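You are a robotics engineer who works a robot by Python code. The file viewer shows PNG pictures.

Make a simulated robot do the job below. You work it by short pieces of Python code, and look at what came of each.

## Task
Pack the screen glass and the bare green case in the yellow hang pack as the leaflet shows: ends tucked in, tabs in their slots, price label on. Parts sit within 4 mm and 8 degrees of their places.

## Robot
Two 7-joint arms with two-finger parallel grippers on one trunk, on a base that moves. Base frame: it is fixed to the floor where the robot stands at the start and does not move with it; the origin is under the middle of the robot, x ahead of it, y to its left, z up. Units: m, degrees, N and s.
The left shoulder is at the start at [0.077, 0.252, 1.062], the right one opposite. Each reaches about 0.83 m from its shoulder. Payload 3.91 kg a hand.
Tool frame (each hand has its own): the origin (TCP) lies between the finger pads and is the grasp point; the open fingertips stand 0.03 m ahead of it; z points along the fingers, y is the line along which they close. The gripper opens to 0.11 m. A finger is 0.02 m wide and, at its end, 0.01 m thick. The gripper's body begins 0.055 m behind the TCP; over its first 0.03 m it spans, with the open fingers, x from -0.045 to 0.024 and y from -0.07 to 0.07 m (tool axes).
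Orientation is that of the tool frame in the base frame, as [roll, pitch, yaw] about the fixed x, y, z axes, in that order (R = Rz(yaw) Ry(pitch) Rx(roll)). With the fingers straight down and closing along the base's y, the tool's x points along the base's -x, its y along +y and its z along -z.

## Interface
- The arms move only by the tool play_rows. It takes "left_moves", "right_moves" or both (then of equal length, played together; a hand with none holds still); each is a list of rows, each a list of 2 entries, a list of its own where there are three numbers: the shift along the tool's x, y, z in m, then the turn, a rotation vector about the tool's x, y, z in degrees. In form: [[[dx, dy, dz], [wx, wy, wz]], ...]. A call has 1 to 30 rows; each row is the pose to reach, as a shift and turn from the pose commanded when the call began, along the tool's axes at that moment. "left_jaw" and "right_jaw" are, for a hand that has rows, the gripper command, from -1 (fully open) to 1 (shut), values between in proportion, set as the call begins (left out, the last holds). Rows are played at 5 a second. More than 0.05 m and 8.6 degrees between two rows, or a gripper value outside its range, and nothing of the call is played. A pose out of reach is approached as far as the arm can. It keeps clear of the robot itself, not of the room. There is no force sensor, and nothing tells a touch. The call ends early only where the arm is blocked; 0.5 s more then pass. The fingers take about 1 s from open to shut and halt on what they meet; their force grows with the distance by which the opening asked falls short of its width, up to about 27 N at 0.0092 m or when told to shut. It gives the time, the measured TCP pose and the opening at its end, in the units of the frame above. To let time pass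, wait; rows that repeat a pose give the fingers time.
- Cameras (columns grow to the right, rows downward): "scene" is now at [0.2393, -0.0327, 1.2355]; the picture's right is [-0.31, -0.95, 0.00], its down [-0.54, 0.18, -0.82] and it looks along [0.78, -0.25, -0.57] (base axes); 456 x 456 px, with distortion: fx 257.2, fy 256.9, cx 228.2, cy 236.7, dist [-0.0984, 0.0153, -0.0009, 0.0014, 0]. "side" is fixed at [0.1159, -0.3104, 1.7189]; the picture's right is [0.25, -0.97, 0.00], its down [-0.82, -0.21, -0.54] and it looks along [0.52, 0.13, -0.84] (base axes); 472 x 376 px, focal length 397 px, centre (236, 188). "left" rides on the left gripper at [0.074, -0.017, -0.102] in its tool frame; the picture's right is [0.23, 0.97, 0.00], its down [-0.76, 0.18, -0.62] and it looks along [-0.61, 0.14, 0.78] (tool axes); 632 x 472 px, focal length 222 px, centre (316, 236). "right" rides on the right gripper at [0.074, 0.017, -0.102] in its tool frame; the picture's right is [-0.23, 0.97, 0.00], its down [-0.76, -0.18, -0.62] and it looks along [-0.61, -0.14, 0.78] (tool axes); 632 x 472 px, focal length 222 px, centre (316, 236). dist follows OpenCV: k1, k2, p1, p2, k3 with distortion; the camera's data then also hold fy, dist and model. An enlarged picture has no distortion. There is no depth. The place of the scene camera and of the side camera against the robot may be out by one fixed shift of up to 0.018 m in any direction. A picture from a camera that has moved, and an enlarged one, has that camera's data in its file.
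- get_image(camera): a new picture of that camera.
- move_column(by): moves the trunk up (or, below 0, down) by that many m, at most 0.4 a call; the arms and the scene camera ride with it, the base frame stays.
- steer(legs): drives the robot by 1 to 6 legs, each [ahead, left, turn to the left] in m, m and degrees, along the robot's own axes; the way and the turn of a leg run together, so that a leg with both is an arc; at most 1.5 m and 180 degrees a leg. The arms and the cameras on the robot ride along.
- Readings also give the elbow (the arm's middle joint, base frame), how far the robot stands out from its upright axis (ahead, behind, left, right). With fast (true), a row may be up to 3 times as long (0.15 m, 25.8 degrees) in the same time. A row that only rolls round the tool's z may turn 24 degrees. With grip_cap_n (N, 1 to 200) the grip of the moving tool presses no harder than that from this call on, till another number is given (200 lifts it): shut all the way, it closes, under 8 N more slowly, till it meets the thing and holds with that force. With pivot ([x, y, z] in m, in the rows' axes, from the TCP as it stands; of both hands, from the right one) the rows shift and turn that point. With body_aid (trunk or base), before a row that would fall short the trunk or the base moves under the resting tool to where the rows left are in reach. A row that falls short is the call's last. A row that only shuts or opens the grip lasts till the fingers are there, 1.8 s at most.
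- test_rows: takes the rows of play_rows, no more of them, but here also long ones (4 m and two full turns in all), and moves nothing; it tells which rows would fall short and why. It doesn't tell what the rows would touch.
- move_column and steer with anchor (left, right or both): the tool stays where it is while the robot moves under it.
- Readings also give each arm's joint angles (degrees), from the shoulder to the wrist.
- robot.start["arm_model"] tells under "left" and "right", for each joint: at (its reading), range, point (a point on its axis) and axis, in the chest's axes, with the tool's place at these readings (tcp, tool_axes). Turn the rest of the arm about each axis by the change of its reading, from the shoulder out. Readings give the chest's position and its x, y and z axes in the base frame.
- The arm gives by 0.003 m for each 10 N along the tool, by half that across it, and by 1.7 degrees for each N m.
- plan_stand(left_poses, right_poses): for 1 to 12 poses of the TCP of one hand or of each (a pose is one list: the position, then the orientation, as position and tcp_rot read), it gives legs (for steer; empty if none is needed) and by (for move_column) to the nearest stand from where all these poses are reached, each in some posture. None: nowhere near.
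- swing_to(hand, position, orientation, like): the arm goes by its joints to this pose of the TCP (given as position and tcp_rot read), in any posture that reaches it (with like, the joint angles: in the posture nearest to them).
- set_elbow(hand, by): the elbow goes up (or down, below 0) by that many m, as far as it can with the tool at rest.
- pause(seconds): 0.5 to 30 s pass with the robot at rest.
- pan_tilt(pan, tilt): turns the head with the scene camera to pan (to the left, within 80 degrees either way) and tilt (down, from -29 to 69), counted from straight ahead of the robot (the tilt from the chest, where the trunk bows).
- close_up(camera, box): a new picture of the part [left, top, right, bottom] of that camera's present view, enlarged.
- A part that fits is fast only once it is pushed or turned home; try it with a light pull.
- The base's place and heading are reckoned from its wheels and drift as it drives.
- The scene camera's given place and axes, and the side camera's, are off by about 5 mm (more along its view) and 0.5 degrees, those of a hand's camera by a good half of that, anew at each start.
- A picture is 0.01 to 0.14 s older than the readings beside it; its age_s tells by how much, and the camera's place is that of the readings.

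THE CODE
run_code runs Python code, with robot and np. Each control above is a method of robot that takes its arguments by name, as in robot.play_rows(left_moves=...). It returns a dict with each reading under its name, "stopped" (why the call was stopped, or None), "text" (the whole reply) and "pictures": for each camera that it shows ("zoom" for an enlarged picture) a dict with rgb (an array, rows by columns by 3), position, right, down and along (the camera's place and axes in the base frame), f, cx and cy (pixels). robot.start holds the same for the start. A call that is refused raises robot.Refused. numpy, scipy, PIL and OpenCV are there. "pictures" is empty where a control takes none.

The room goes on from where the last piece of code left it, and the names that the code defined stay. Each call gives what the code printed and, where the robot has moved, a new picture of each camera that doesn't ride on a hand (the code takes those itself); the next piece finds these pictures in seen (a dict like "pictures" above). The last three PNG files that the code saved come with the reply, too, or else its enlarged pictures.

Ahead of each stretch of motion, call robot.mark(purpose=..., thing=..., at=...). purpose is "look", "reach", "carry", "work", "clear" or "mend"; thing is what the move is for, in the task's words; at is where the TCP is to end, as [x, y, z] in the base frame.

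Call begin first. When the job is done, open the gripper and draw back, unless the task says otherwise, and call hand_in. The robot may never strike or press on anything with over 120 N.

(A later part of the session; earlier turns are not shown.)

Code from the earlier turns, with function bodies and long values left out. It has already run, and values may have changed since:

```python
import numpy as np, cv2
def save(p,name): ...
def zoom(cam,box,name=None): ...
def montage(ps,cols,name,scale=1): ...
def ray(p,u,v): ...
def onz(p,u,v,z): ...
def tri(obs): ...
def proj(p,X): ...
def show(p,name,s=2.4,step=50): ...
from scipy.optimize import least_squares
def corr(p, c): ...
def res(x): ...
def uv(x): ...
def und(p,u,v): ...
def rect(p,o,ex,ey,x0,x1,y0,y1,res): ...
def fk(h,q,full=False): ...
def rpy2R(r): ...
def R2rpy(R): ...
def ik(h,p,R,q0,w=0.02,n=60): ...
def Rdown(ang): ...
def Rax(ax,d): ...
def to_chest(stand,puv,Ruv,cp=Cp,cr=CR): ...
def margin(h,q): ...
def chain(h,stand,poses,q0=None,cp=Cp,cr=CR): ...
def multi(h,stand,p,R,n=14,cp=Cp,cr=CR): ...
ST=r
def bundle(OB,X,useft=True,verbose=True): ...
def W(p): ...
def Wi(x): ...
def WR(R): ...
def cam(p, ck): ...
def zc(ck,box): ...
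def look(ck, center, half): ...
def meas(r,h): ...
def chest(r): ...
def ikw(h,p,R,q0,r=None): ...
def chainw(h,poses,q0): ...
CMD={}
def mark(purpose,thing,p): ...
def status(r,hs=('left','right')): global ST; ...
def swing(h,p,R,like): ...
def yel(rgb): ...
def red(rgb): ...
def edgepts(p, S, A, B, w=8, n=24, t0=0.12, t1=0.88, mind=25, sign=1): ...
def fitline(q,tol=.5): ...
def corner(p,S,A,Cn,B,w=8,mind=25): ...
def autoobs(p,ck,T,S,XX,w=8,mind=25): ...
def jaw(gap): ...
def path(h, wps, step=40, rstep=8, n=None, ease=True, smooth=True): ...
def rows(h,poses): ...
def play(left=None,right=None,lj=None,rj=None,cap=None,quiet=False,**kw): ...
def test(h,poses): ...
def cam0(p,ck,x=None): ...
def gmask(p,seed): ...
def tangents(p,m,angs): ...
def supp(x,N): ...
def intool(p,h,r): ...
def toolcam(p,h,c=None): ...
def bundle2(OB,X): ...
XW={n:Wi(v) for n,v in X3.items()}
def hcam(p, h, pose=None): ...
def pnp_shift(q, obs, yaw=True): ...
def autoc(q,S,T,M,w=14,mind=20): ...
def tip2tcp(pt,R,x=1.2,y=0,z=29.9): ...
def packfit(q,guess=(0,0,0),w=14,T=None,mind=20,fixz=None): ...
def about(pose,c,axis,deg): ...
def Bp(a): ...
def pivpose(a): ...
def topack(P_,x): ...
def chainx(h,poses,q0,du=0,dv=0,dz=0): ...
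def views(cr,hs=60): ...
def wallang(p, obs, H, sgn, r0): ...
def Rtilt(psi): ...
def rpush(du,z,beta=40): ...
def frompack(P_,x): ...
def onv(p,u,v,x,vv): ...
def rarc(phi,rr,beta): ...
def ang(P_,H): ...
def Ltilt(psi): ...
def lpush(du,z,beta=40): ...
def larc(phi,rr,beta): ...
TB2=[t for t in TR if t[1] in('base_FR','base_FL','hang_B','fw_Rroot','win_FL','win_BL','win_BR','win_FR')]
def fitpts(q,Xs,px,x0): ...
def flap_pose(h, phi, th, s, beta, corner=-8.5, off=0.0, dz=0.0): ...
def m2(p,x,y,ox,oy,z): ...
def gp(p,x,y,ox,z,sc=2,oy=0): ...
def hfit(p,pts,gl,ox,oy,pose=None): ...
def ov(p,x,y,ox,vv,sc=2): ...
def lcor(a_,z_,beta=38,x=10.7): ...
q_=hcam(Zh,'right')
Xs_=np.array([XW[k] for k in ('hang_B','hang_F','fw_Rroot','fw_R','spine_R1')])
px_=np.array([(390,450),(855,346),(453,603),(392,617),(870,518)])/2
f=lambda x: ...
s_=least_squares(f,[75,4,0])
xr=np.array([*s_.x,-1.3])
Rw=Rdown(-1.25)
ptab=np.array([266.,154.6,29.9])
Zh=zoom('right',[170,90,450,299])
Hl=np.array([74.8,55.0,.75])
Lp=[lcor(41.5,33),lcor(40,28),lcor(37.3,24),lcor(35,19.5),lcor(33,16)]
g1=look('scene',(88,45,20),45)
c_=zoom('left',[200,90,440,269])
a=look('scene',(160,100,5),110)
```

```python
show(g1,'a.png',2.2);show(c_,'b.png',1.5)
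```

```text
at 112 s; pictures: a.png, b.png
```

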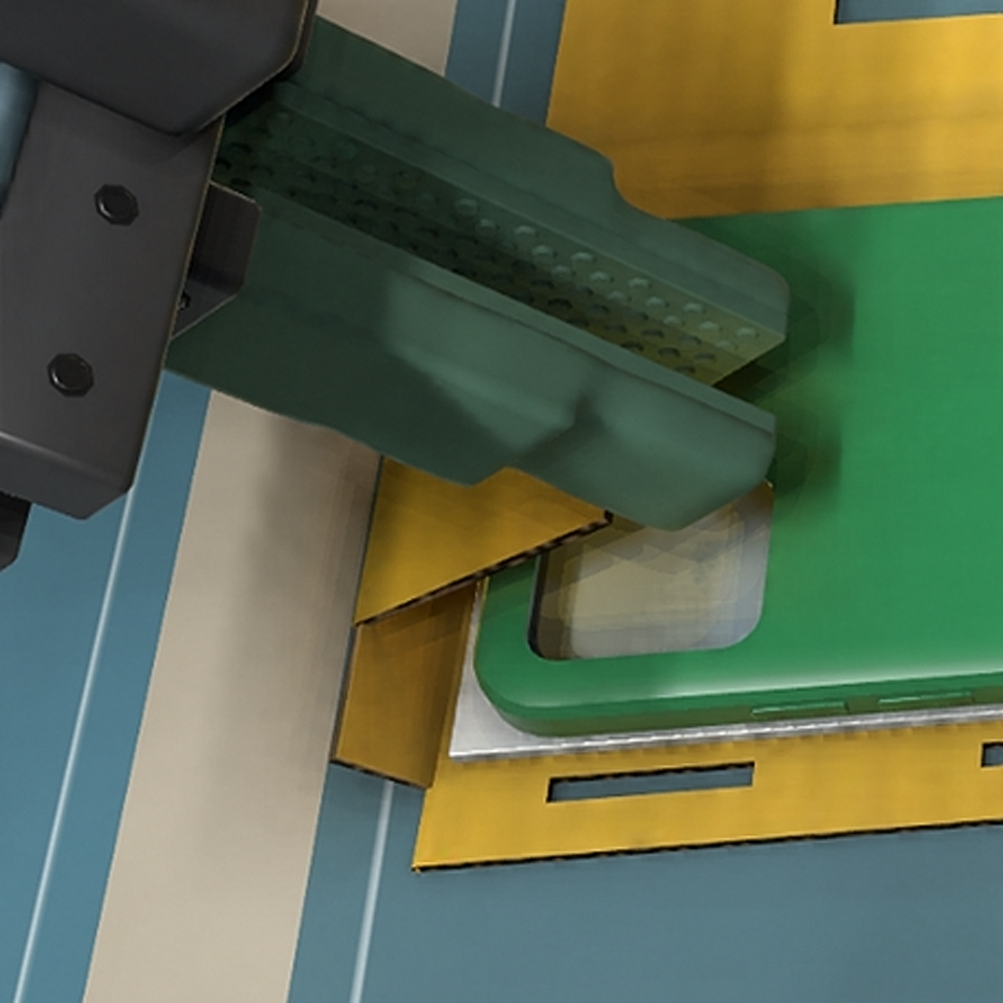

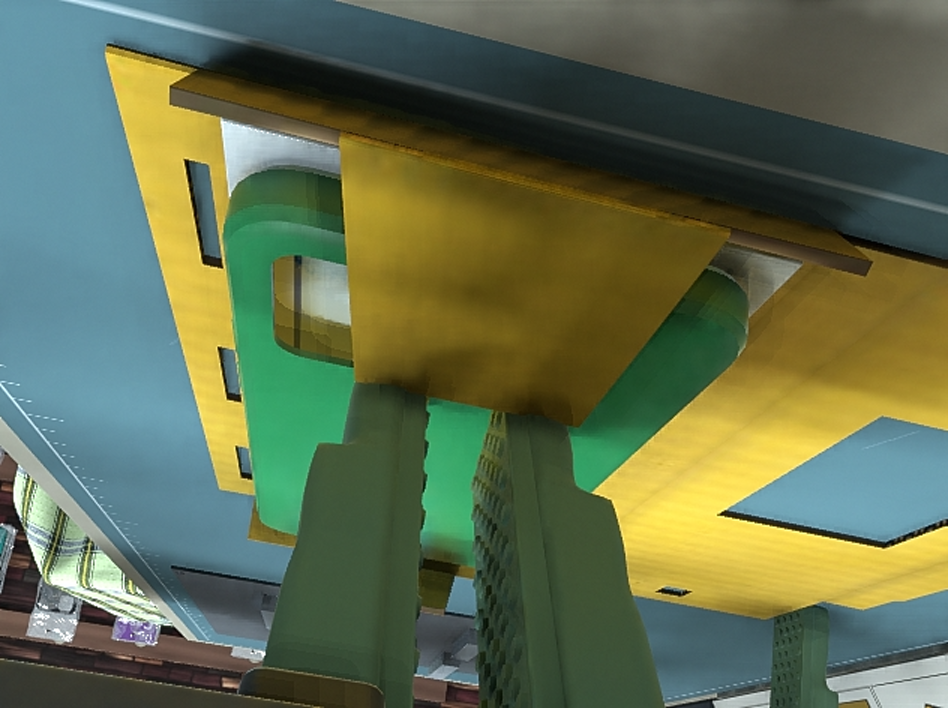

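```python
print('L: wall top',ov(g1,337,760,0,8.3,2.2),'bottom',ov(g1,428,786,0,8.3,2.2),'H2',ov(g1,357,625,0,26.5,2.2),'tip',ov(g1,608,516,0,32.5,2.2))
xl_=np.array([73.6,4.2,0,-1.3]);xr=np.array([75.8,5.3,0,-1.3])
EU=Rax([0,0,1],-1.3)@[1,0,0];EV=Rax([0,0,1],-1.3)@[0,1,0]
Rh=Rax(EU,40)@Ltilt(-22)
print('tool z',Rh[:,2].round(2),'y',Rh[:,1].round(2))
def lhold(z_,u_=62,v_=24,R_=Rh): return (tip2tcp(frompack([u_,v_,z_],xl_),R_,x=10.7,y=-15,z=30.3),R_)
def boxes(gap):
    B=[((-9,11),(gap/2,gap/2+10),(0,30)),((-9,11),(-gap/2-10,-gap/2),(0,30)),((-13,13),(gap/2,gap/2+20),(-55,2)),((-13,13),(-gap/2-20,-gap/2),(-55,2)),((-22,24),(-70,70),(-110,-55)),((-45,0),(-24,24),(-100,-55)),((-48,48),(-48,48),(-230,-120)),((55,95),(-40,40),(-125,-85))]
    out=[]
    for bx,by,bz in B:
        g=np.stack(np.meshgrid(np.linspace(*bx,4),np.linspace(*by,6),np.linspace(*bz,7)),-1).reshape(-1,3);out.append(g)
    return np.vstack(out)
def body(pose,gap): return pose[0]+boxes(gap)@pose[1].T
def lidpts(h3,h4,x):
    a3,a4=np.radians([h3,h3+h4]);H4=np.array([92.4+16.6*np.cos(a3),.75+16.6*np.sin(a3)]);d_=np.array([np.cos(a4),np.sin(a4)]);return H4,d_
def tabpose(h3,h4):
    H4,d_=lidpts(h3,h4,xr);Rr=Rax(EU,h3+h4)
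    p0=frompack([0,109,.75],xr);p1=frompack([0,H4[0],H4[1]],xr)
    return (p1+Rr@(ptab-p0),Rr@Rw)
def pushpose(h3,h4,gap=95,u_=150,ins=33,off=0):
    H4,d_=lidpts(h3,h4,xr);g=h3+h4;n_=np.array([d_[1],-d_[0]])
    if g<=90: P_=H4+d_*102.5+n_*.75+[off,-ins]
    else: P_=H4+d_*(102.5-ins)+n_*(.75+off)
    return (tip2tcp(frompack([u_,P_[0],P_[1]],xr),Rw,x=1.1,y=-gap/2,z=30.3),Rw)
print('Rw y',Rw[:,1])
from scipy.spatial import cKDTree
BL=body(lhold(9),10);PL=topack(BL,xl_)
print('left lowest but tips',np.sort(PL[:,2])[:1],'camera',PL[-168:,2].min(),'rail',PL[4*168:5*168,2].min())
rr_=np.hypot(PL[:,1]-92.4,PL[:,2]-17.3);m_=(rr_<106)&(PL[:,0]>-2)
print('min lid angle over left hand',np.degrees(np.arctan2(PL[m_,2]-17.3,92.4-PL[m_,1])).max())
SCH=[(27,0),(38,7),(50,15),(66,24),(82,33),(88,47),(90,70),(90,90)]
for k in [(30,3),(58,10)]:
    B_=body(tabpose(*k),85);print('tab',k,cKDTree(BL).query(B_)[0].min().round(0),'low',B_[4*168:,2].min().round(0))
for k in SCH:
    B_=body(pushpose(*k),95);print('push',k,pushpose(*k)[0].round(0),cKDTree(BL).query(B_)[0].min().round(0))
chainw('left',[('hold',*lhold(9))],[126,50,-106,117,110,-45,-35])
chainw('right',[(str(k),*tabpose(*k)) for k in [(0,0),(15,2),(30,3),(45,7),(58,10)]]+[(str(k),*pushpose(*k)) for k in SCH],[128,17,-106,84,100,-78,-24])
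```

```text
L: wall top [-7.7  8.3 10.6] bottom [0.6 8.3 1.3] H2 [-8.1 26.5 11.6] tip [26.3 32.5 24. ]
tool z [ 0.39  0.59 -0.71] y [0.01 0.77 0.64]
Rw y [-0.0218 -0.9998 -0.    ]
left lowest but tips [9.1] camera 50.4 rail 30.3
min lid angle over left hand 40.04047606556049
tab (30, 3) 72.0 low 65.0
tab (58, 10) 61.0 low 21.0
push (27, 0) [227. 155.  51.] 74.0
push (38, 7) [227. 135.  80.] 72.0
push (50, 15) [226. 103. 103.] 70.0
push (66, 24) [225.  56. 116.] 57.0
push (82, 33) [224.  22. 111.] 54.0
push (88, 47) [224.   1.  97.] 41.0
push (90, 70) [223. -16.  72.] 30.0
push (90, 90) [223. -21.  48.] 25.0
left hold       [110.  42. -96. 143.  33. -74.  10.] err 0.0000 marg 1 elbow [-247.  -58.  196.]
right (0, 0)     [122.  18. -97.  84.  93. -84. -23.] err 0.0000 marg 31 elbow [532.   2. 251.]
right (15, 2)    [123.  23. -96. 101.  75. -82.  -9.] err 0.0000 marg 33 elbow [557.  -5. 256.]
right (30, 3)    [123.  25. -98. 114.  57. -84.   4.] err 0.0000 marg 30 elbow [567.  -8. 256.]
right (45, 7)    [ 123.   23. -105.  125.   35.  -92.   19.] err 0.0000 marg 19 elbow [560.  -6. 254.]
right (58, 10)   [ 118.   20. -110.  130.   13. -105.   23.] err 0.0000 marg 10 elbow [545.  -2. 224.]
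right (27, 0)    [123.  12. -95.  80.  94. -86. -22.] err 0.0000 marg 29 elbow [498.   8. 260.]
right (38, 7)    [127.  14. -96.  85.  98. -87. -18.] err 0.0000 marg 28 elbow [506.   5. 283.]
right (50, 15)   [131.  16. -95.  92. 100. -87. -13.] err 0.0000 marg 28 elbow [517.  -0. 301.]
right (66, 24)   [133.  17. -94. 102. 102. -87.  -5.] err 0.0000 marg 28 elbow [527.  -5. 313.]
right (82, 33)   [133.  18. -93. 109. 102. -87.   2.] err 0.0000 marg 28 elbow [531.  -5. 313.]
right (88, 47)   [131.  18. -94. 114. 100. -85.   6.] err 0.0000 marg 30 elbow [532.  -4. 306.]
right (90, 70)   [129.  18. -95. 117.  97. -84.  10.] err 0.0000 marg 27 elbow [530.  -1. 292.]
right (90, 90)   [126.  18. -97. 118.  93. -83.  11.] err 0.0000 marg 26 elbow [529.   1. 276.]
at 112 s; pictures: none, as the robot has not moved
```

```python
qL=[126,50,-106,117,110,-45,-35]
for tw,out in [(20,22),(25,22),(30,22),(33,15),(30,10),(20,35),(25,35),(30,35),(20,45),(25,45),(15,50)]:
    R_=Rax(EU,tw)@Ltilt(-out);ps_=lhold(9,60,23,R_);BL=body(ps_,10);PL=topack(BL,xl_)
    rr_=np.hypot(PL[:,1]-92.4,PL[:,2]-17.3);m_=(rr_<106)&(PL[:,0]>-2)
    al=np.degrees(np.arctan2(PL[m_,2]-17.3,92.4-PL[m_,1])).max()
    q_,e_=ikw('left',ps_[0],R_,np.array(qL,float))
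    dmin=min(cKDTree(BL).query(body(pushpose(*k),95))[0].min() for k in SCH[3:6])
    fl=cKDTree(PL).query(np.array([[31,v_,34] for v_ in (33,42,50,58,66)]))[0].min()
    print(tw,out,'alpha',al.round(0),'q',q_.round(0),'marg',round(margin('left',q_)),'hand gap',dmin.round(0),'flap',fl.round(0),'low',PL[4*168:,2].min().round(0))
```

```text
20 22 alpha 81.0 q [116.  42. -93. 132.  64. -66.   0.] marg 12 hand gap 39.0 flap 17.0 low 60.0
25 22 alpha 76.0 q [115.  42. -94. 135.  57. -67.   3.] marg 9 hand gap 39.0 flap 18.0 low 53.0
30 22 alpha 71.0 q [114.  42. -94. 138.  49. -69.   6.] marg 6 hand gap 40.0 flap 18.0 low 46.0
33 15 alpha 45.0 q [117.  36. -98. 139.  46. -78.  13.] marg 5 hand gap 26.0 flap 22.0 low 45.0
30 10 alpha 47.0 q [121.  32. -99. 136.  53. -81.  15.] marg 8 hand gap 15.0 flap 24.0 low 52.0
20 35 alpha 82.0 q [111.  51. -91. 132.  66. -50. -10.] marg 12 hand gap 60.0 flap 11.0 low 44.0
25 35 alpha 77.0 q [110.  51. -92. 135.  58. -50.  -6.] marg 9 hand gap 60.0 flap 11.0 low 40.0
30 35 alpha 73.0 q [109.  52. -92. 138.  49. -51.  -4.] marg 6 hand gap 61.0 flap 12.0 low 35.0
20 45 alpha 82.0 q [107.  56. -91. 131.  73. -38. -21.] marg 13 hand gap 76.0 flap 5.0 low 21.0
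25 45 alpha 77.0 q [106.  56. -91. 133.  64. -37. -18.] marg 11 hand gap 76.0 flap 7.0 low 18.0
15 50 alpha 86.0 q [105.  56. -89. 127.  87. -35. -33.] marg 17 hand gap 78.0 flap 4.0 low 12.0
at 112 s; pictures: none, as the robot has not moved
```

```python
def rep(nm,ps_,gap=10):
    BL=body(ps_,gap);PL=topack(BL,xl_)
    rr_=np.hypot(PL[:,1]-92.4,PL[:,2]-17.3);m_=(rr_<106)&(PL[:,0]>-2)
    al=np.degrees(np.arctan2(PL[m_,2]-17.3,92.4-PL[m_,1])).max()
    q_,e_=ikw('left',ps_[0],ps_[1],np.array(qL,float))
    dmin=min(cKDTree(BL).query(body(pushpose(*k),95))[0].min() for k in SCH[3:6])
    fl=cKDTree(PL).query(np.array([[31,v_,34] for v_ in (33,42,50,58,66)]))[0].min()
    print(nm,'alpha',al.round(0),'rmin hi',rr_[(PL[:,2]>85)&(PL[:,0]>-2)].min().round(0),'q',q_.round(0),'marg',round(margin('left',q_)),'hand gap',dmin.round(0),'flap',fl.round(0),'low',PL[4*168:,2].min().round(0))
for tw,out in [(32,20),(33,22),(35,22),(33,28)]: rep(str((tw,out)),lhold(9,60,23,Rax(EU,tw)@Ltilt(-out)))
for yw,be in [(45,38),(55,35),(60,38),(60,30),(70,30),(45,45)]:
    R_=Rax([0,0,1],yw)@Ltilt(-be);rep(str(('yaw',yw,be)),(tip2tcp(frompack([62,30,10.5],xl_),R_,x=10.7,z=30.3),R_))
print([j['range'] for j in robot.start['arm_model']['left']['joints']] if 'joints' in robot.start['arm_model']['left'] else robot.start['arm_model']['left'].keys())
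```

```text
(32, 20) alpha 54.0 rmin hi 100.0 q [115.  41. -95. 139.  46. -72.   9.] marg 5 hand gap 37.0 flap 20.0 low 44.0
(33, 22) alpha 54.0 rmin hi 100.0 q [113.  42. -95. 140.  44. -70.   8.] marg 4 hand gap 41.0 flap 19.0 low 41.0
(35, 22) alpha 43.0 rmin hi 102.0 q [113.  42. -95. 141.  41. -71.   8.] marg 3 hand gap 41.0 flap 19.0 low 38.0
(33, 28) alpha 69.0 rmin hi 99.0 q [110.  47. -93. 140.  43. -62.   3.] marg 4 hand gap 51.0 flap 16.0 low 37.0
('yaw', 45, 38) alpha 58.0 rmin hi 93.0 q [111.  46. -92. 138.  50. -64.  54.] marg 6 hand gap 44.0 flap 3.0 low 50.0
('yaw', 55, 35) alpha 55.0 rmin hi 97.0 q [114.  41. -94. 137.  49. -72.  67.] marg 7 hand gap 27.0 flap 4.0 low 57.0
('yaw', 60, 38) alpha 51.0 rmin hi 103.0 q [113.  40. -94. 139.  43. -76.  74.] marg 5 hand gap 27.0 flap 4.0 low 50.0
('yaw', 60, 30) alpha 64.0 rmin hi 96.0 q [117.  37. -95. 135.  56. -76.  71.] marg 9 hand gap 15.0 flap 5.0 low 68.0
('yaw', 70, 30) alpha 54.0 rmin hi 100.0 q [119.  33. -97. 135.  55. -81.  84.] marg 9 hand gap 8.0 flap 7.0 low 68.0
('yaw', 45, 45) alpha 52.0 rmin hi 97.0 q [106.  49. -91. 140.  40. -60.  56.] marg 4 hand gap 53.0 flap 4.0 low 32.0
dict_keys(['at', 'range', 'point', 'axis', 'slides', 'tcp', 'tool_axes'])
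at 112 s; pictures: none, as the robot has not moved
```

```python
Rh=Rax(EU,33)@Ltilt(-19)
def lhold(z_,u_=60,v_=23,R_=None):
    R_=Rh if R_ is None else R_
    return (tip2tcp(frompack([u_,v_,z_],xl_),R_,x=10.7,y=-15,z=30.3),R_)
wp=[lcor(43,21,37),lhold(27,55,31,Rax(EU,14)@Ltilt(-30)),lhold(21,60,24,Rax(EU,28)@Ltilt(-21)),lhold(13.5)]
Lp=path('left',wp,step=16,rstep=7)+[lhold(10.5),lhold(9)]
print(len(Lp));test('left',Lp)
mark('reach','the case, to hold the pack down',Lp[-1][0])
r=play(left=Lp)
g1=look('scene',(100,45,20),55);g3=look('side',(110,50,20),45)
show(g1,'a.png',2);show(g3,'b.png',2)
a=look('scene',(160,100,5),110);xs_=packfit(a,(76,2.6,-1.4),T=TB2,fixz=0)
```

```text
10
every row is in reach
STOPPED stopped in row 7 (right hand): the arm was blocked; the commanded pose is now the measured one
left: [125.2  37.6  61.5] gap 10.2 dcmd [-7.9 14.8 17.4] drot [-13.1  -6.5  -3.2] q [ 132.   43. -111.  131.   68.  -48.    2.]
right: [264.1 156.   31.3] gap 84.9 dcmd [-1.9  1.4  1.4] drot [ 0.1 -0.1 -0.1] q [ 127.   16. -107.   83.   99.  -76.  -24.]
t 113.4 chest [0.3331, 0.1718, 1.1221]
['base_FL', 'base_FR', 'win_FL', 'win_BL', 'win_BR', 'win_FR'] [76.34  3.66  0.   -1.27] res 0.7
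at 114 s; pictures: scene, side, a.png, b.png
```

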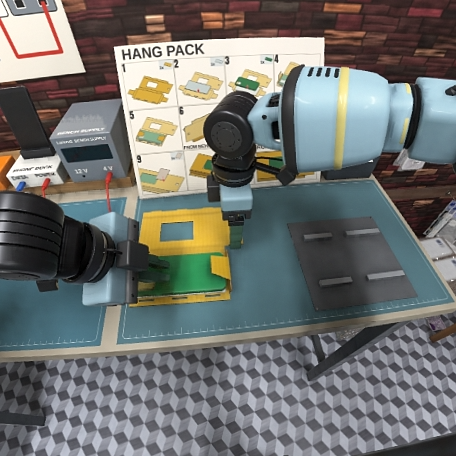

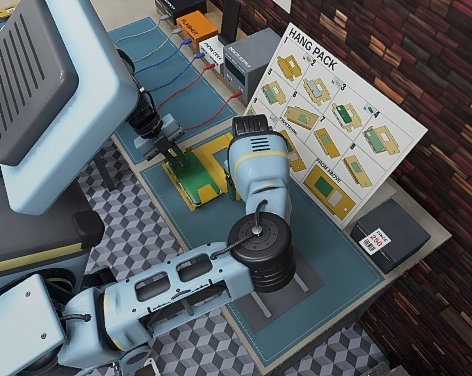

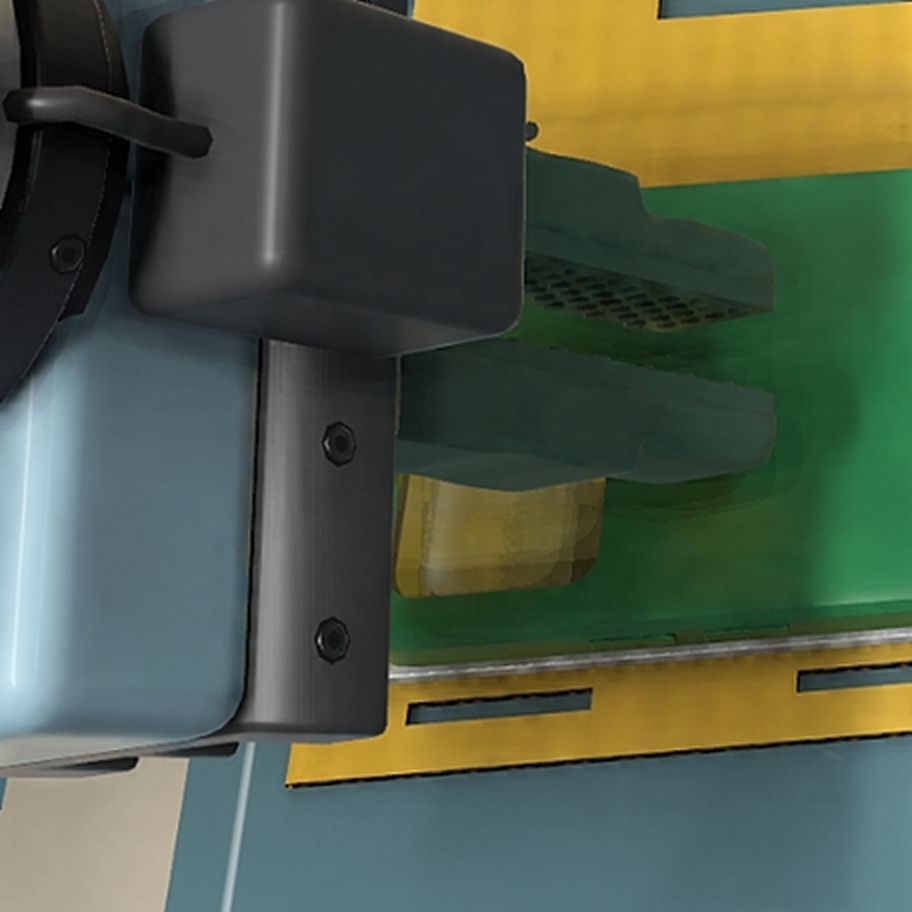

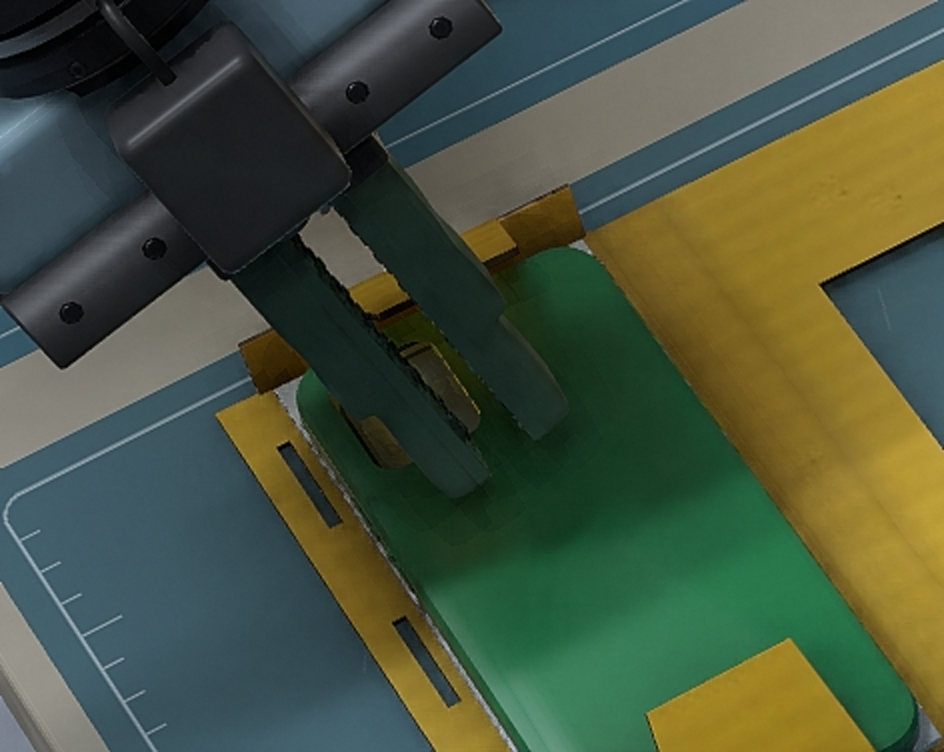

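```python
print(r['text'][:1800])
d=zoom('side',[120,60,400,283]);Zh=zoom('right',[170,90,450,299]);c_=zoom('left',[150,40,480,286]);fr=robot.get_image(camera='right')['pictures']['right']
montage([d,Zh,c_,fr],2,'a.png',1.3)
```

```text
time: 113.4
left_position: [0.6658, -0.0267, 0.9207]
left_tcp_rot: [157.9, 24.9, 37.0]
left_finger_gap: 0.0102
left_joint angles: [131.8, 42.7, -110.9, 131.2, 67.8, -47.8, 1.7]
left_elbow: [0.8429, 0.3256, 1.1584]
right_position: [0.6597, -0.2092, 0.8905]
right_tcp_rot: [-179.9, -0.1, -133.7]
right_finger_gap: 0.0849
right_joint angles: [126.6, 16.5, -106.9, 83.4, 99.2, -76.5, -24.2]
right_elbow: [0.3677, -0.2965, 1.1511]
left joints allow a turn about the tool's z of: [200.0, -180.0]
trunk travel left (down, up): [-0.369, 0.146]
robot x, y, heading: [0.2936, 0.2044, -42.4]
stands out: [0.608, 0.299, 0.531, 0.391]
chest position: [0.3331, 0.1718, 1.1221]
chest axes: [[0.6464, -0.591, -0.4825], [0.6744, 0.7384, -0.001], [0.3569, -0.3247, 0.8759]]
head pan, tilt: [-6.0, 51.9]
stopped in row 7 (right hand): the arm was blocked; the commanded pose is now the measured one
at 114 s; pictures: a.png
```

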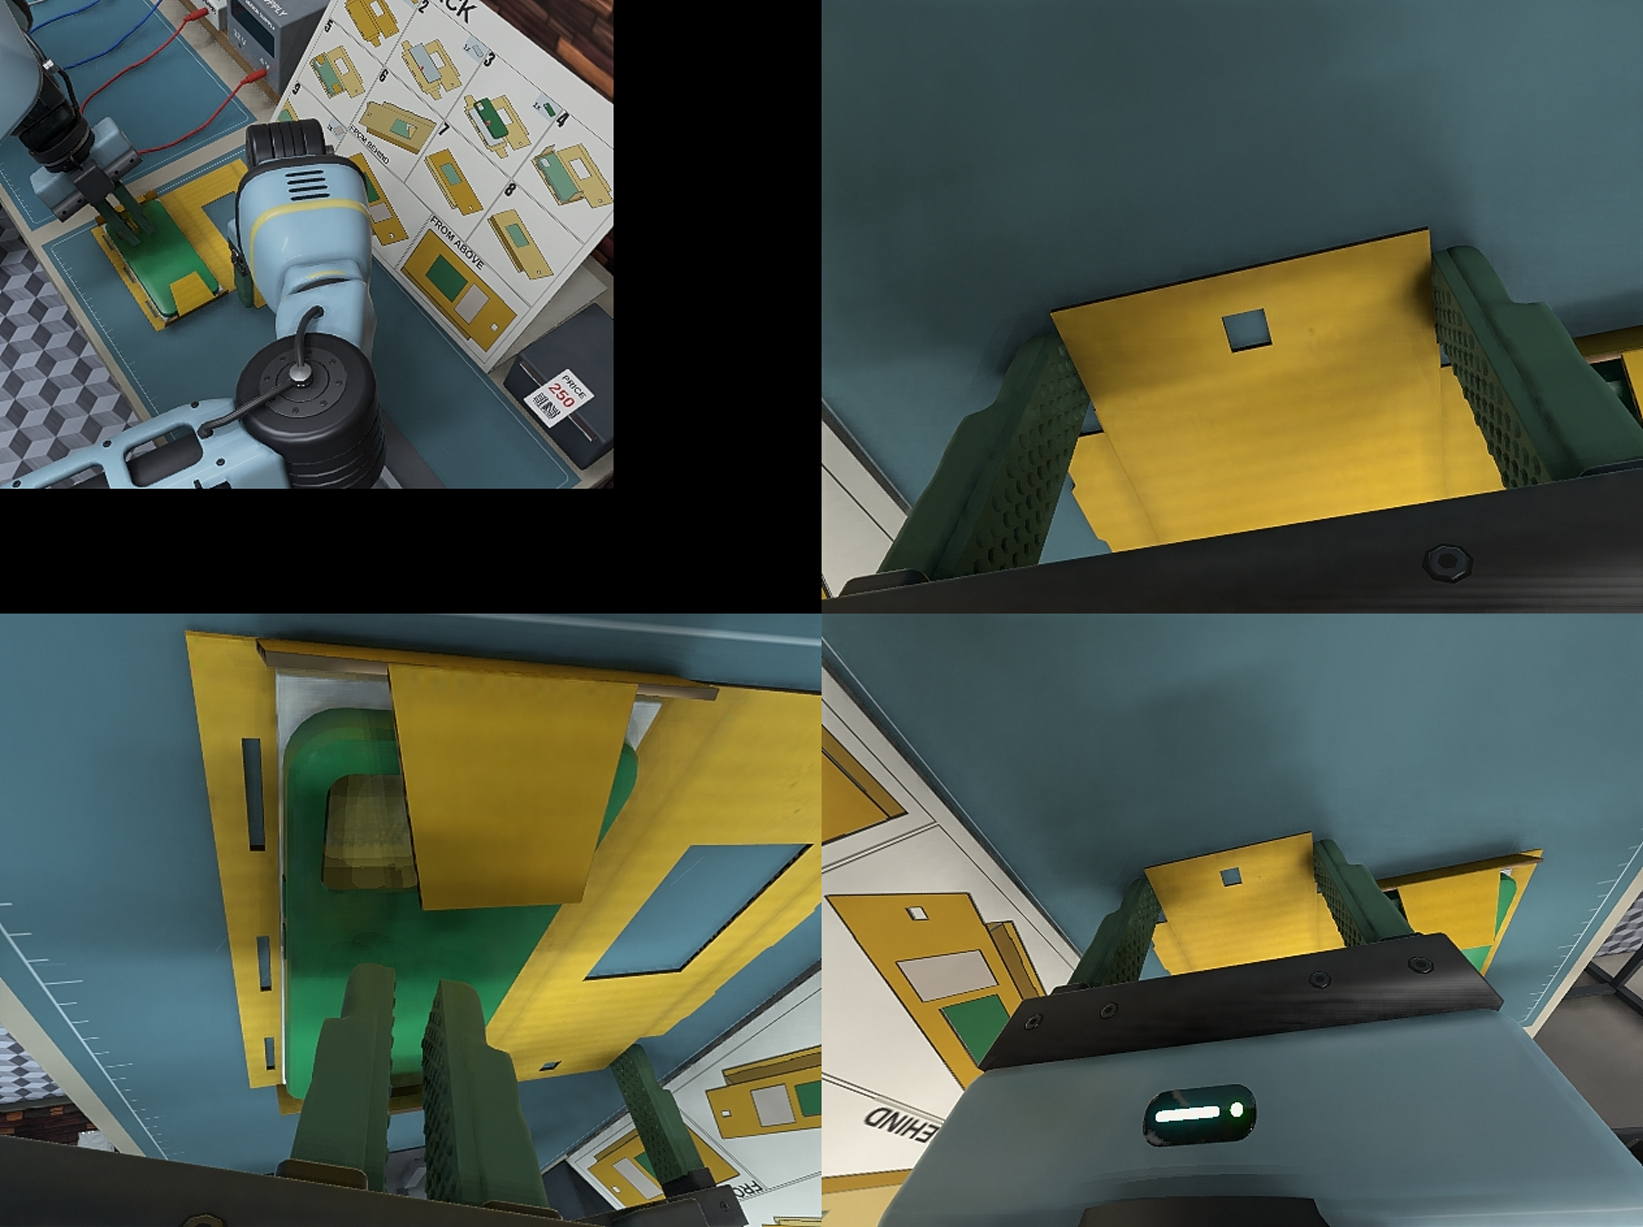

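```python
for h in ('left','right'):
    m_=meas(ST,h);print(h,CMD[h][0].round(1),m_[0].round(1));
CMD_old={h:CMD[h] for h in CMD}
CMD['left']=meas(ST,'left')
print('side: wall top',ov(g3,241,346,0,8.3),'bottom',ov(g3,262,392,0,8.3),'rear top',ov(g3,567,186,0,90.5),'rear bottom',ov(g3,583,236,0,90.5),'tip rear',ov(g3,517,248,0,66.2),'baseFL',topack(onz(g3,217/2,413/2,1.45),xs_))
q_=hcam(c_,'left')
Xs_=np.array([XW[k] for k in ('base_FL','slot1a','slot1b','win_FL','win_BL','win_FR','win_BR','base_FR')]);px_=(np.array([(186,630),(242,739),(264,845),(691,846),(815,845),(584,980),(681,970),(249,1087)])-[0,613])/1.3
x_=fitpts(q_,Xs_,px_,[74,4,0,-1.3])
for nm,p_,vv in [('wall top F',(262,655),8.3),('wall top B',(716,692),90.5),('H2 F',(388,665),26.5),('H2 B',(637,685),72.3),('tip F',(422,909),32.5),('tip B',(582,902),66.2)]:
    print(nm,onv(q_,p_[0]/1.3,(p_[1]-613)/1.3,x_,vv))
print('tip tri',topack(tri([(q_,582/1.3,(902-613)/1.3),(g3,517/2,248/2)])[0],xs_))
```

```text
left [133.1  22.8  44.1] [125.2  37.6  61.5]
right [266.  154.6  29.9] [264.1 156.   31.3]
side: wall top [-7.8  8.3 10.5] bottom [-0.5  8.3  1.8] rear top [-8.1 90.5 11.7] rear bottom [-3.2 90.5 -1.2] tip rear [18.6 66.2 34.4] baseFL [-0.9 -2.6  1.4]
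[74.27  6.91  2.94 -1.36] res 3.2
wall top F [0.5 8.3 5.3]
wall top B [-3.9 90.5 12.4]
H2 F [-3.5 26.5 12.3]
H2 B [-4.1 72.3 12.8]
tip F [24.1 32.5 35.9]
tip B [22.7 66.2 37.1]
tip tri [20.8 67.1 39.4]
at 114 s; pictures: none, as the robot has not moved
```

```python
g2=look('scene',(226,45,25),42);show(g2,'a.png',2)
print(xs_)
for nm,P_ in dict(walltop=[170.4,8.3,15],H2=[170.9,26.7,14.6],tip=[139.6,32.9,32.7],tipb=[139.6,66.4,33],FR=XW['base_FR']).items(): print(nm,(proj(g2,frompack([P_],xs_))*2).round(0))
```

```text
[76.3416  3.66    0.0001 -1.2748]
walltop [[627. 694.]]
H2 [[618. 576.]]
tip [[387. 489.]]
tipb [[376. 285.]]
FR [[609. 809.]]
at 114 s; pictures: a.png
```

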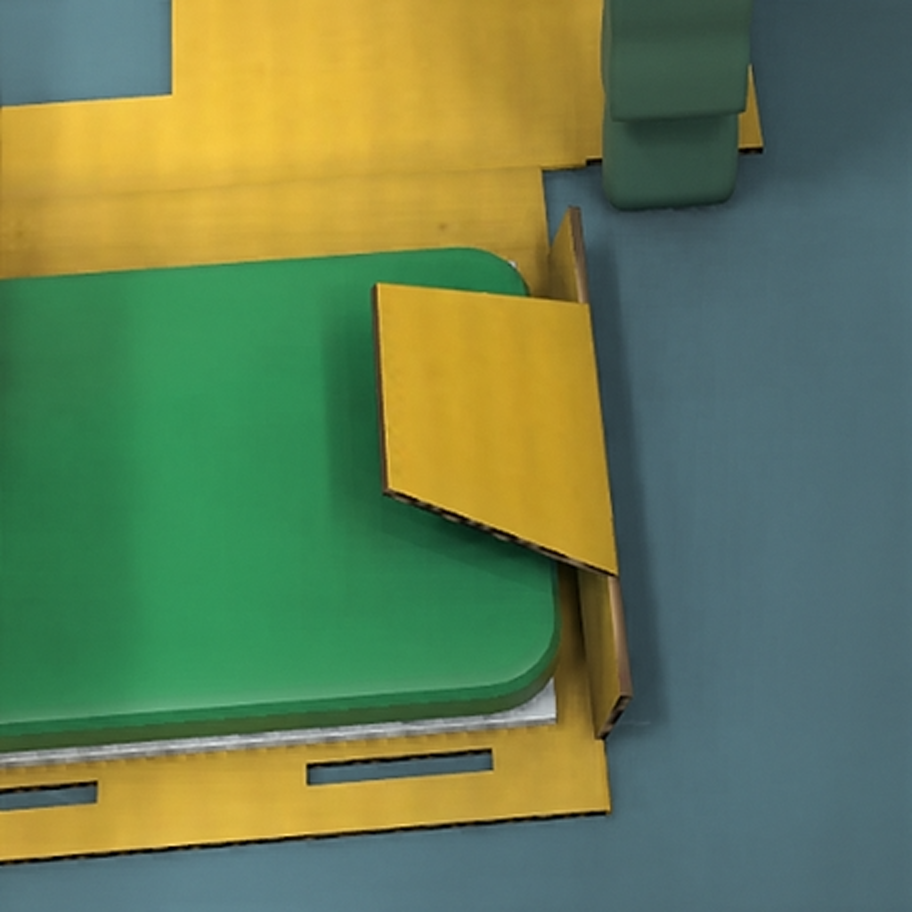

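```python
def STup(dz):
    s_=dict(ST);hd=np.radians(ST['robot x, y, heading'][2]);f_=np.array([np.cos(hd),np.sin(hd),0]);l_=np.array([-np.sin(hd),np.cos(hd),0])
    s_['chest position']=np.array(ST['chest position'])+[0,0,dz]-f_*dz*.18
    s_['chest axes']=(Rax(l_,-dz*80)@np.array(ST['chest axes']).T).T;return s_
Rsq=Ltilt(-12)
LPs=[('hold',*lhold(9)),('out',*lhold(25,45,-25)),('squeeze',np.array([120,54,34.]),Rsq)]
RPs=[('tab0',*tabpose(0,0)),('tab33',*tabpose(30,3)),('tab68',*tabpose(58,10))]+[(str(k),*pushpose(*k)) for k in (SCH[0],SCH[3],SCH[-1])]+[('lab',np.array([565,255,103.]),Rdown(90)),('put',np.array([210,28,48.]),Rdown(90))]
for dz in (0,.04,.07,.1,.13):
    s_=STup(dz);o_=[]
    for h,PP,q0_ in (('left',LPs,ST['left_joint angles']),('right',RPs,ST['right_joint angles'])):
        q_=np.array(q0_,float)
        for nm,p_,R_ in PP:
            q_,e_=ikw(h,p_,R_,q_,s_);o_.append('%s j4 %.0f m %.0f%s'%(nm,q_[3],margin(h,q_),' ERR' if e_>1e-3 else ''))
    print(dz,' | '.join(o_))
print(robot.start['arm_model']['right']['range'])
```

```text
0 hold j4 139 m 5 | out j4 143 m 1 ERR | squeeze j4 113 m 31 | tab0 j4 84 m 32 | tab33 j4 114 m 30 | tab68 j4 129 m 11 | (27, 0) j4 79 m 29 | (66, 24) j4 102 m 28 | (90, 90) j4 118 m 26 | lab j4 57 m 11 | put j4 107 m 32
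0.04 hold j4 135 m 9 | out j4 143 m 1 ERR | squeeze j4 111 m 33 | tab0 j4 81 m 34 | tab33 j4 111 m 33 | tab68 j4 124 m 13 | (27, 0) j4 77 m 30 | (66, 24) j4 102 m 31 | (90, 90) j4 116 m 28 | lab j4 54 m 10 | put j4 105 m 33
0.07 hold j4 132 m 12 | out j4 143 m 1 | squeeze j4 108 m 36 | tab0 j4 78 m 36 | tab33 j4 108 m 34 | tab68 j4 120 m 18 | (27, 0) j4 74 m 30 | (66, 24) j4 101 m 32 | (90, 90) j4 114 m 30 | lab j4 52 m 8 | put j4 103 m 34
0.1 hold j4 128 m 16 | out j4 139 m 5 | squeeze j4 105 m 39 | tab0 j4 74 m 37 | tab33 j4 105 m 36 | tab68 j4 116 m 23 | (27, 0) j4 70 m 30 | (66, 24) j4 99 m 32 | (90, 90) j4 111 m 33 | lab j4 48 m 6 | put j4 100 m 35
0.13 hold j4 124 m 20 | out j4 135 m 9 | squeeze j4 101 m 42 | tab0 j4 69 m 36 | tab33 j4 101 m 37 | tab68 j4 111 m 27 | (27, 0) j4 66 m 31 | (66, 24) j4 97 m 33 | (90, 90) j4 108 m 35 | lab j4 42 m 4 | put j4 96 m 35
[[-66.0, 170.0], [-23.0, 147.0], [-147.0, 147.0], [2.0, 144.0], [-164.0, 164.0], [-115.0, 115.0], [-172.0, 172.0]]
at 114 s; pictures: none, as the robot has not moved
```

```python
mark('mend','room for the elbows to fold the lid',ptab)
r=robot.move_column(by=0.10,anchor='both')
CMD['right']=(meas(ST,'right')[0],Rw)
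status(r);print(r['text'][-500:])
Zh=zoom('right',[170,90,450,299]);show(Zh,'a.png',1.5)
a=look('scene',(160,100,5),110);show(a,'b.png',2);xs_=packfit(a,(76,3.6,-1.3),T=TB2,fixz=0)
```

```text
left: [126.6  36.   60.3] gap 10.2 dcmd [ 1.4 -1.6 -1.2] drot [-0.1  0.2 -0.2] q [ 129.   42. -113.  130.   65.  -46.    2.]
right: [264.6 156.   29.8] gap 84.9 dcmd [ 0.4 -0.  -1.5] drot [-0.   0.  -0.1] q [ 124.   16. -108.   82.   99.  -75.  -25.]
t 114.6 chest [0.3288, 0.1741, 1.1386]

right_position: [0.6594, -0.2095, 0.889]
right_tcp_rot: [180.0, 0.0, -133.7]
right_finger_gap: 0.0849
right_joint angles: [123.8, 15.8, -108.2, 82.0, 98.6, -74.8, -24.8]
right_elbow: [0.3688, -0.2897, 1.1578]
trunk travel left (down, up): [-0.394, 0.12]
robot x, y, heading: [0.2935, 0.2044, -42.4]
stands out: [0.607, 0.294, 0.528, 0.39]
chest position: [0.3288, 0.1741, 1.1386]
chest axes: [[0.6555, -0.5987, -0.4603], [0.6744, 0.7384, 0.0], [0.3399, -0.3104, 0.8878]]
head pan, tilt: [-6.1, 51.9]
['base_FL', 'base_FR', 'win_FL', 'win_BL', 'win_BR', 'win_FR'] [76.47  3.37  0.   -1.25] res 0.7
at 115 s; pictures: scene, side, a.png, b.png
```

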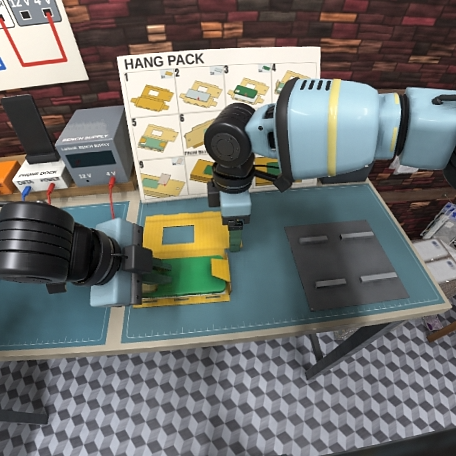

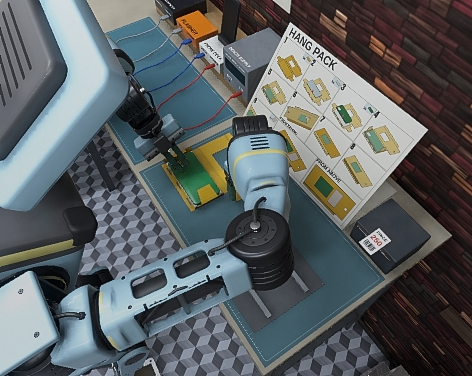

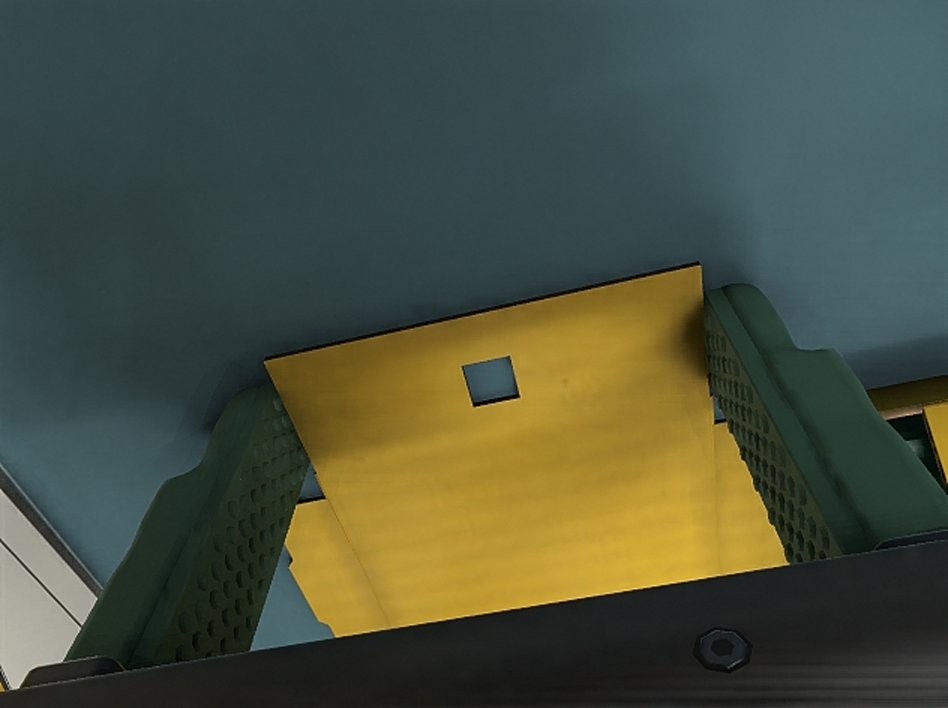

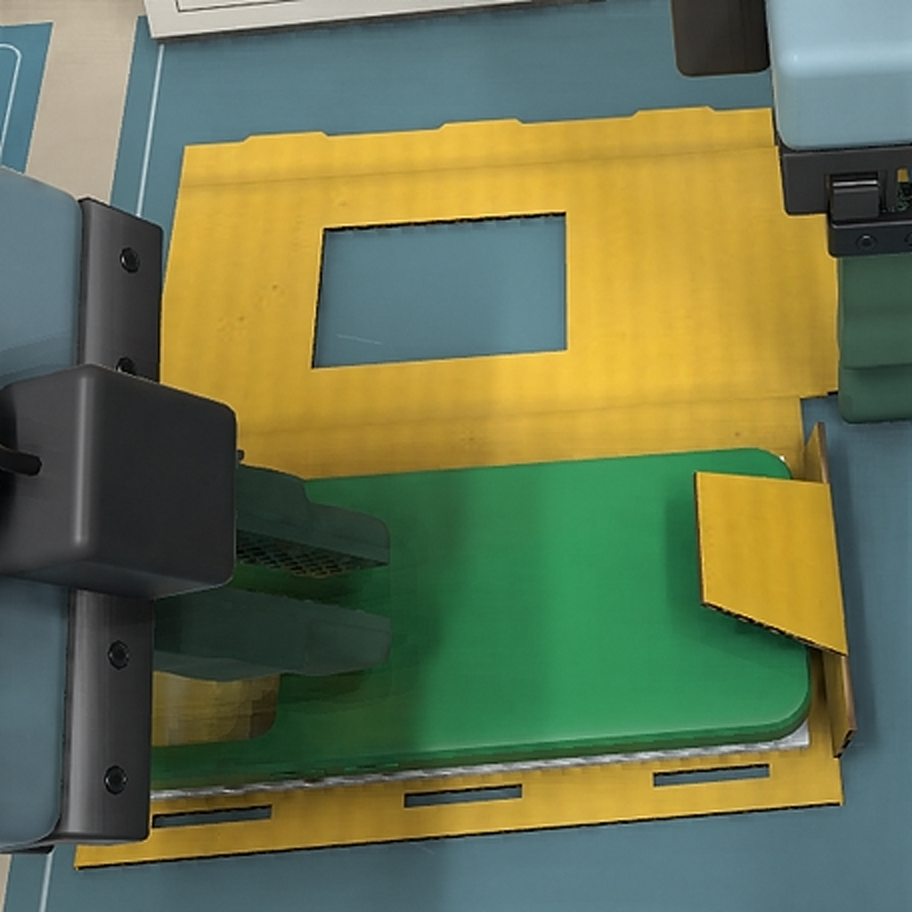

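```python
print(r['stopped']);print(r['text'][:700])
```

```text
None
time: 114.6
left_position: [0.6637, -0.0267, 0.9195]
left_tcp_rot: [158.1, 24.7, 36.9]
left_finger_gap: 0.0102
left_joint angles: [128.7, 42.0, -112.8, 130.0, 64.8, -46.2, 2.5]
left_elbow: [0.843, 0.3201, 1.1721]
left hand out of reach, approached as far as the arm can: row 1
right_position: [0.6594, -0.2095, 0.889]
right_tcp_rot: [180.0, 0.0, -133.7]
right_finger_gap: 0.0849
right_joint angles: [123.8, 15.8, -108.2, 82.0, 98.6, -74.8, -24.8]
right_elbow: [0.3688, -0.2897, 1.1578]
trunk travel left (down, up): [-0.394, 0.12]
robot x, y, heading: [0.2935, 0.2044, -42.4]
stands out: [0.607, 0.294, 0.528, 0.39]
chest position: [0.3288, 0.1741, 1.1386]
chest axes: [[0.6555, -0.5987, -0.4603], [0
at 115 s; pictures: none, as the robot has not moved
```

```python
CMD['left']=meas(ST,'left')
def lcor(a_,z_,beta=38,x=10.7,dv=0,tw=0):
    R_=Rax(EU,tw)@Ltilt(-beta);pt=Hl+EU*a_+EV*dv;return (tip2tcp(np.array([pt[0],pt[1],z_]),R_,x=x,z=30.3),R_)
print(topack(CMD['left'][0]+CMD['left'][1]@[10.7,0,30.3],xl_))
Hl=frompack([.5,49.5,.75],xl_);print(Hl)
wp=[lcor(44,43,33,dv=-8,tw=12),lcor(26,48,41,dv=-8,tw=4),lcor(14,38,45,dv=-8),lcor(10,32,45,dv=-8)]
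Lp=path('left',wp,step=22,rstep=7.5);print(len(Lp))
mark('mend','left flap, to hold the pack down',Lp[-1][0])
r=play(left=Lp,lj=jaw(0.5),cap=200)
print([l for l in r['text'].split('\n') if 'reach' in l or 'stop' in l])
g1=look('scene',(88,45,20),45);c_=zoom('left',[200,90,440,269])
show(g1,'a.png',2);show(c_,'b.png',1.5)
```

```text
[57.2 42.  30.3]
[74.1214 55.5876  0.75  ]
6
left: [69.9 47.9 61.4] gap 0.1 dcmd [-0.2  0.3  0.4] drot [-0.4 -0.4 -0. ] q [ 118.   57. -105.  117.  117.  -41.  -49.]
right: [264.7 156.1  29.8] gap 84.9 dcmd [ 0.6  0.1 -1.5] drot [-0.  -0.1 -0.1] q [ 124.   16. -108.   82.   99.  -75.  -25.]
t 116.0 chest [0.3289, 0.1741, 1.1385]
[]
at 116 s; pictures: scene, side, a.png, b.png
```

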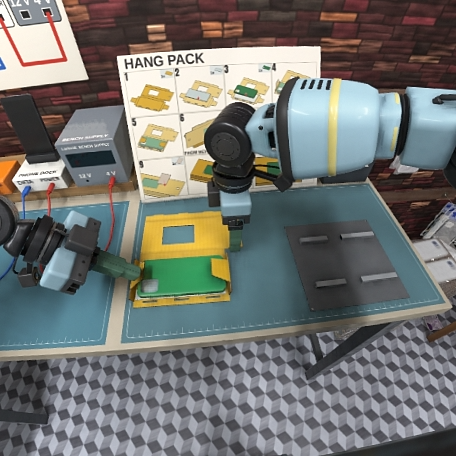

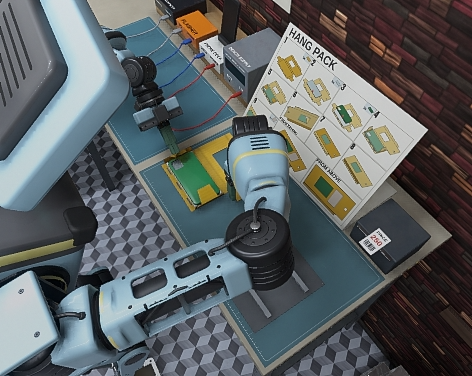

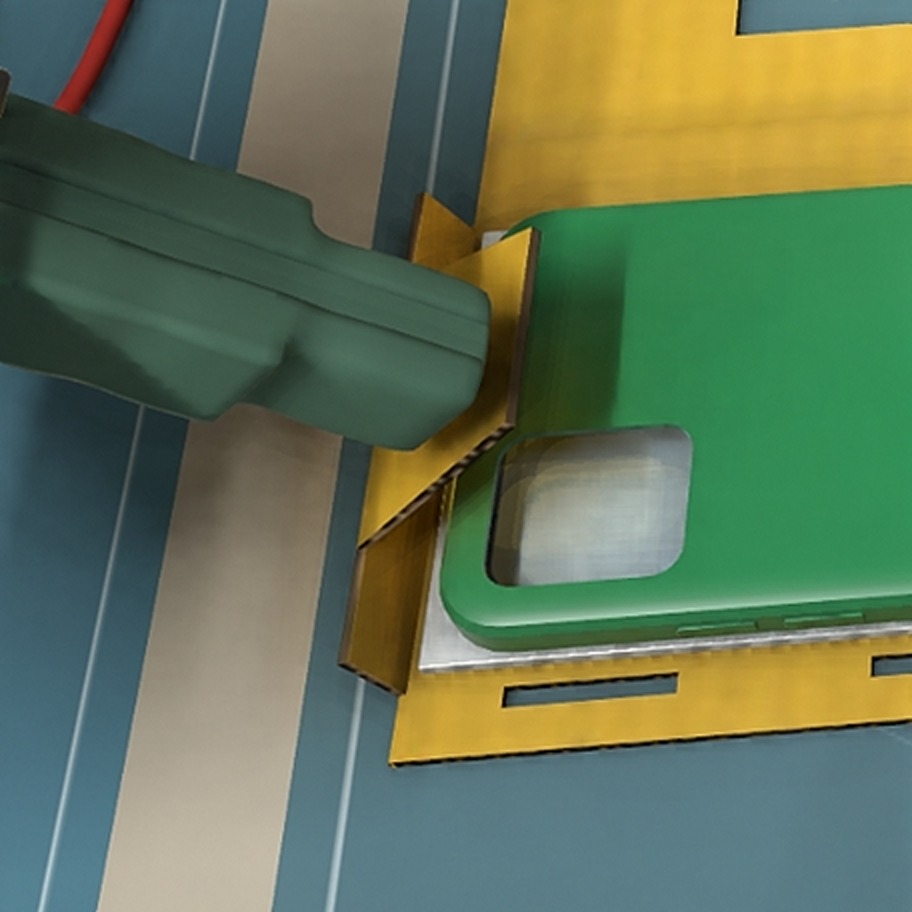

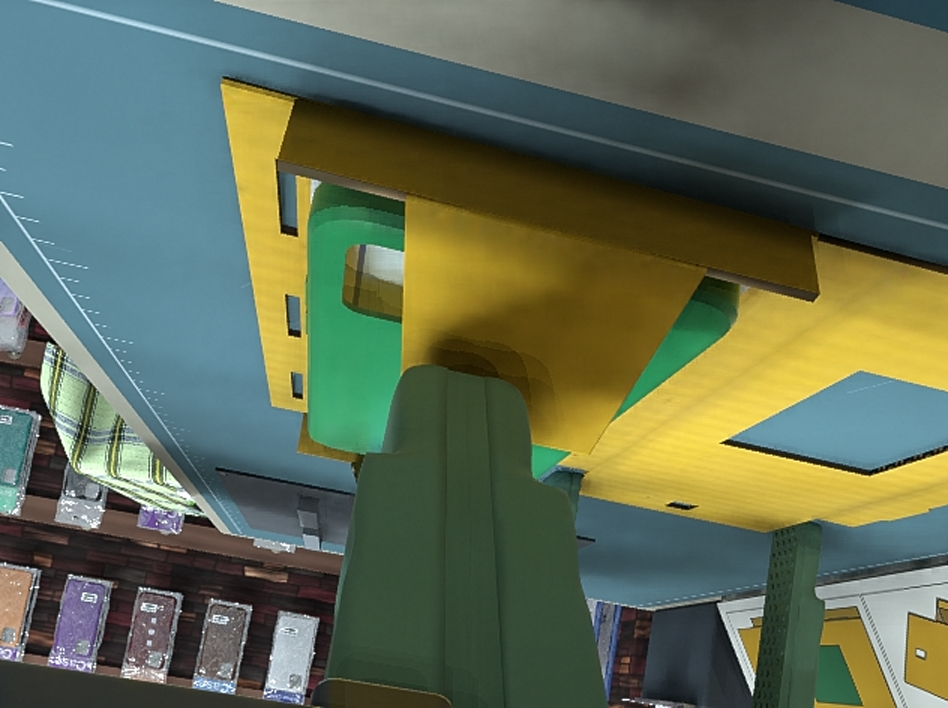

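```python
print('L: wall top',ov(g1,343,664,0,8.3),'bottom',ov(g1,402,692,0,8.3),'H2',ov(g1,358,547,0,26.5),'tip',ov(g1,512,425,0,32.5))
mark('mend','room for the elbows to fold the lid',CMD['right'][0])
r=robot.move_column(by=0.07,anchor='both')
status(r);print(r['stopped'],[l for l in r['text'].split('\n') if 'reach' in l or 'stop' in l or 'trunk' in l])
Zh=zoom('right',[170,90,450,299]);c_=zoom('left',[200,90,440,269]);montage([Zh,c_],2,'a.png',1.4)
a=look('scene',(160,100,5),110);show(a,'b.png',2);xs_=packfit(a,(76,3.6,-1.3),T=TB2,fixz=0)
```

```text
L: wall top [-4.2  8.3 14. ] bottom [1.2 8.3 3.1] H2 [-4.4 26.5 15.4] tip [23.5 32.5 37.5]
left: [70.  47.9 61.6] gap 0.1 dcmd [-0.1  0.3  0.6] drot [-0.3 -0.4  0.2] q [ 118.   57. -105.  117.  117.  -41.  -48.]
right: [264.7 156.1  29.8] gap 84.9 dcmd [ 0.6  0.1 -1.5] drot [-0.  -0.1 -0.1] q [ 124.   16. -108.   82.   99.  -75.  -25.]
t 116.5 chest [0.3289, 0.174, 1.1385]
None ['left hand out of reach, approached as far as the arm can: row 1', 'trunk travel left (down, up): [-0.395, 0.12]']
['base_FL', 'base_FR', 'win_FL', 'win_BL', 'win_BR', 'win_FR'] [76.63  3.68  0.   -1.24] res 0.8
at 117 s; pictures: scene, side, a.png, b.png
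```

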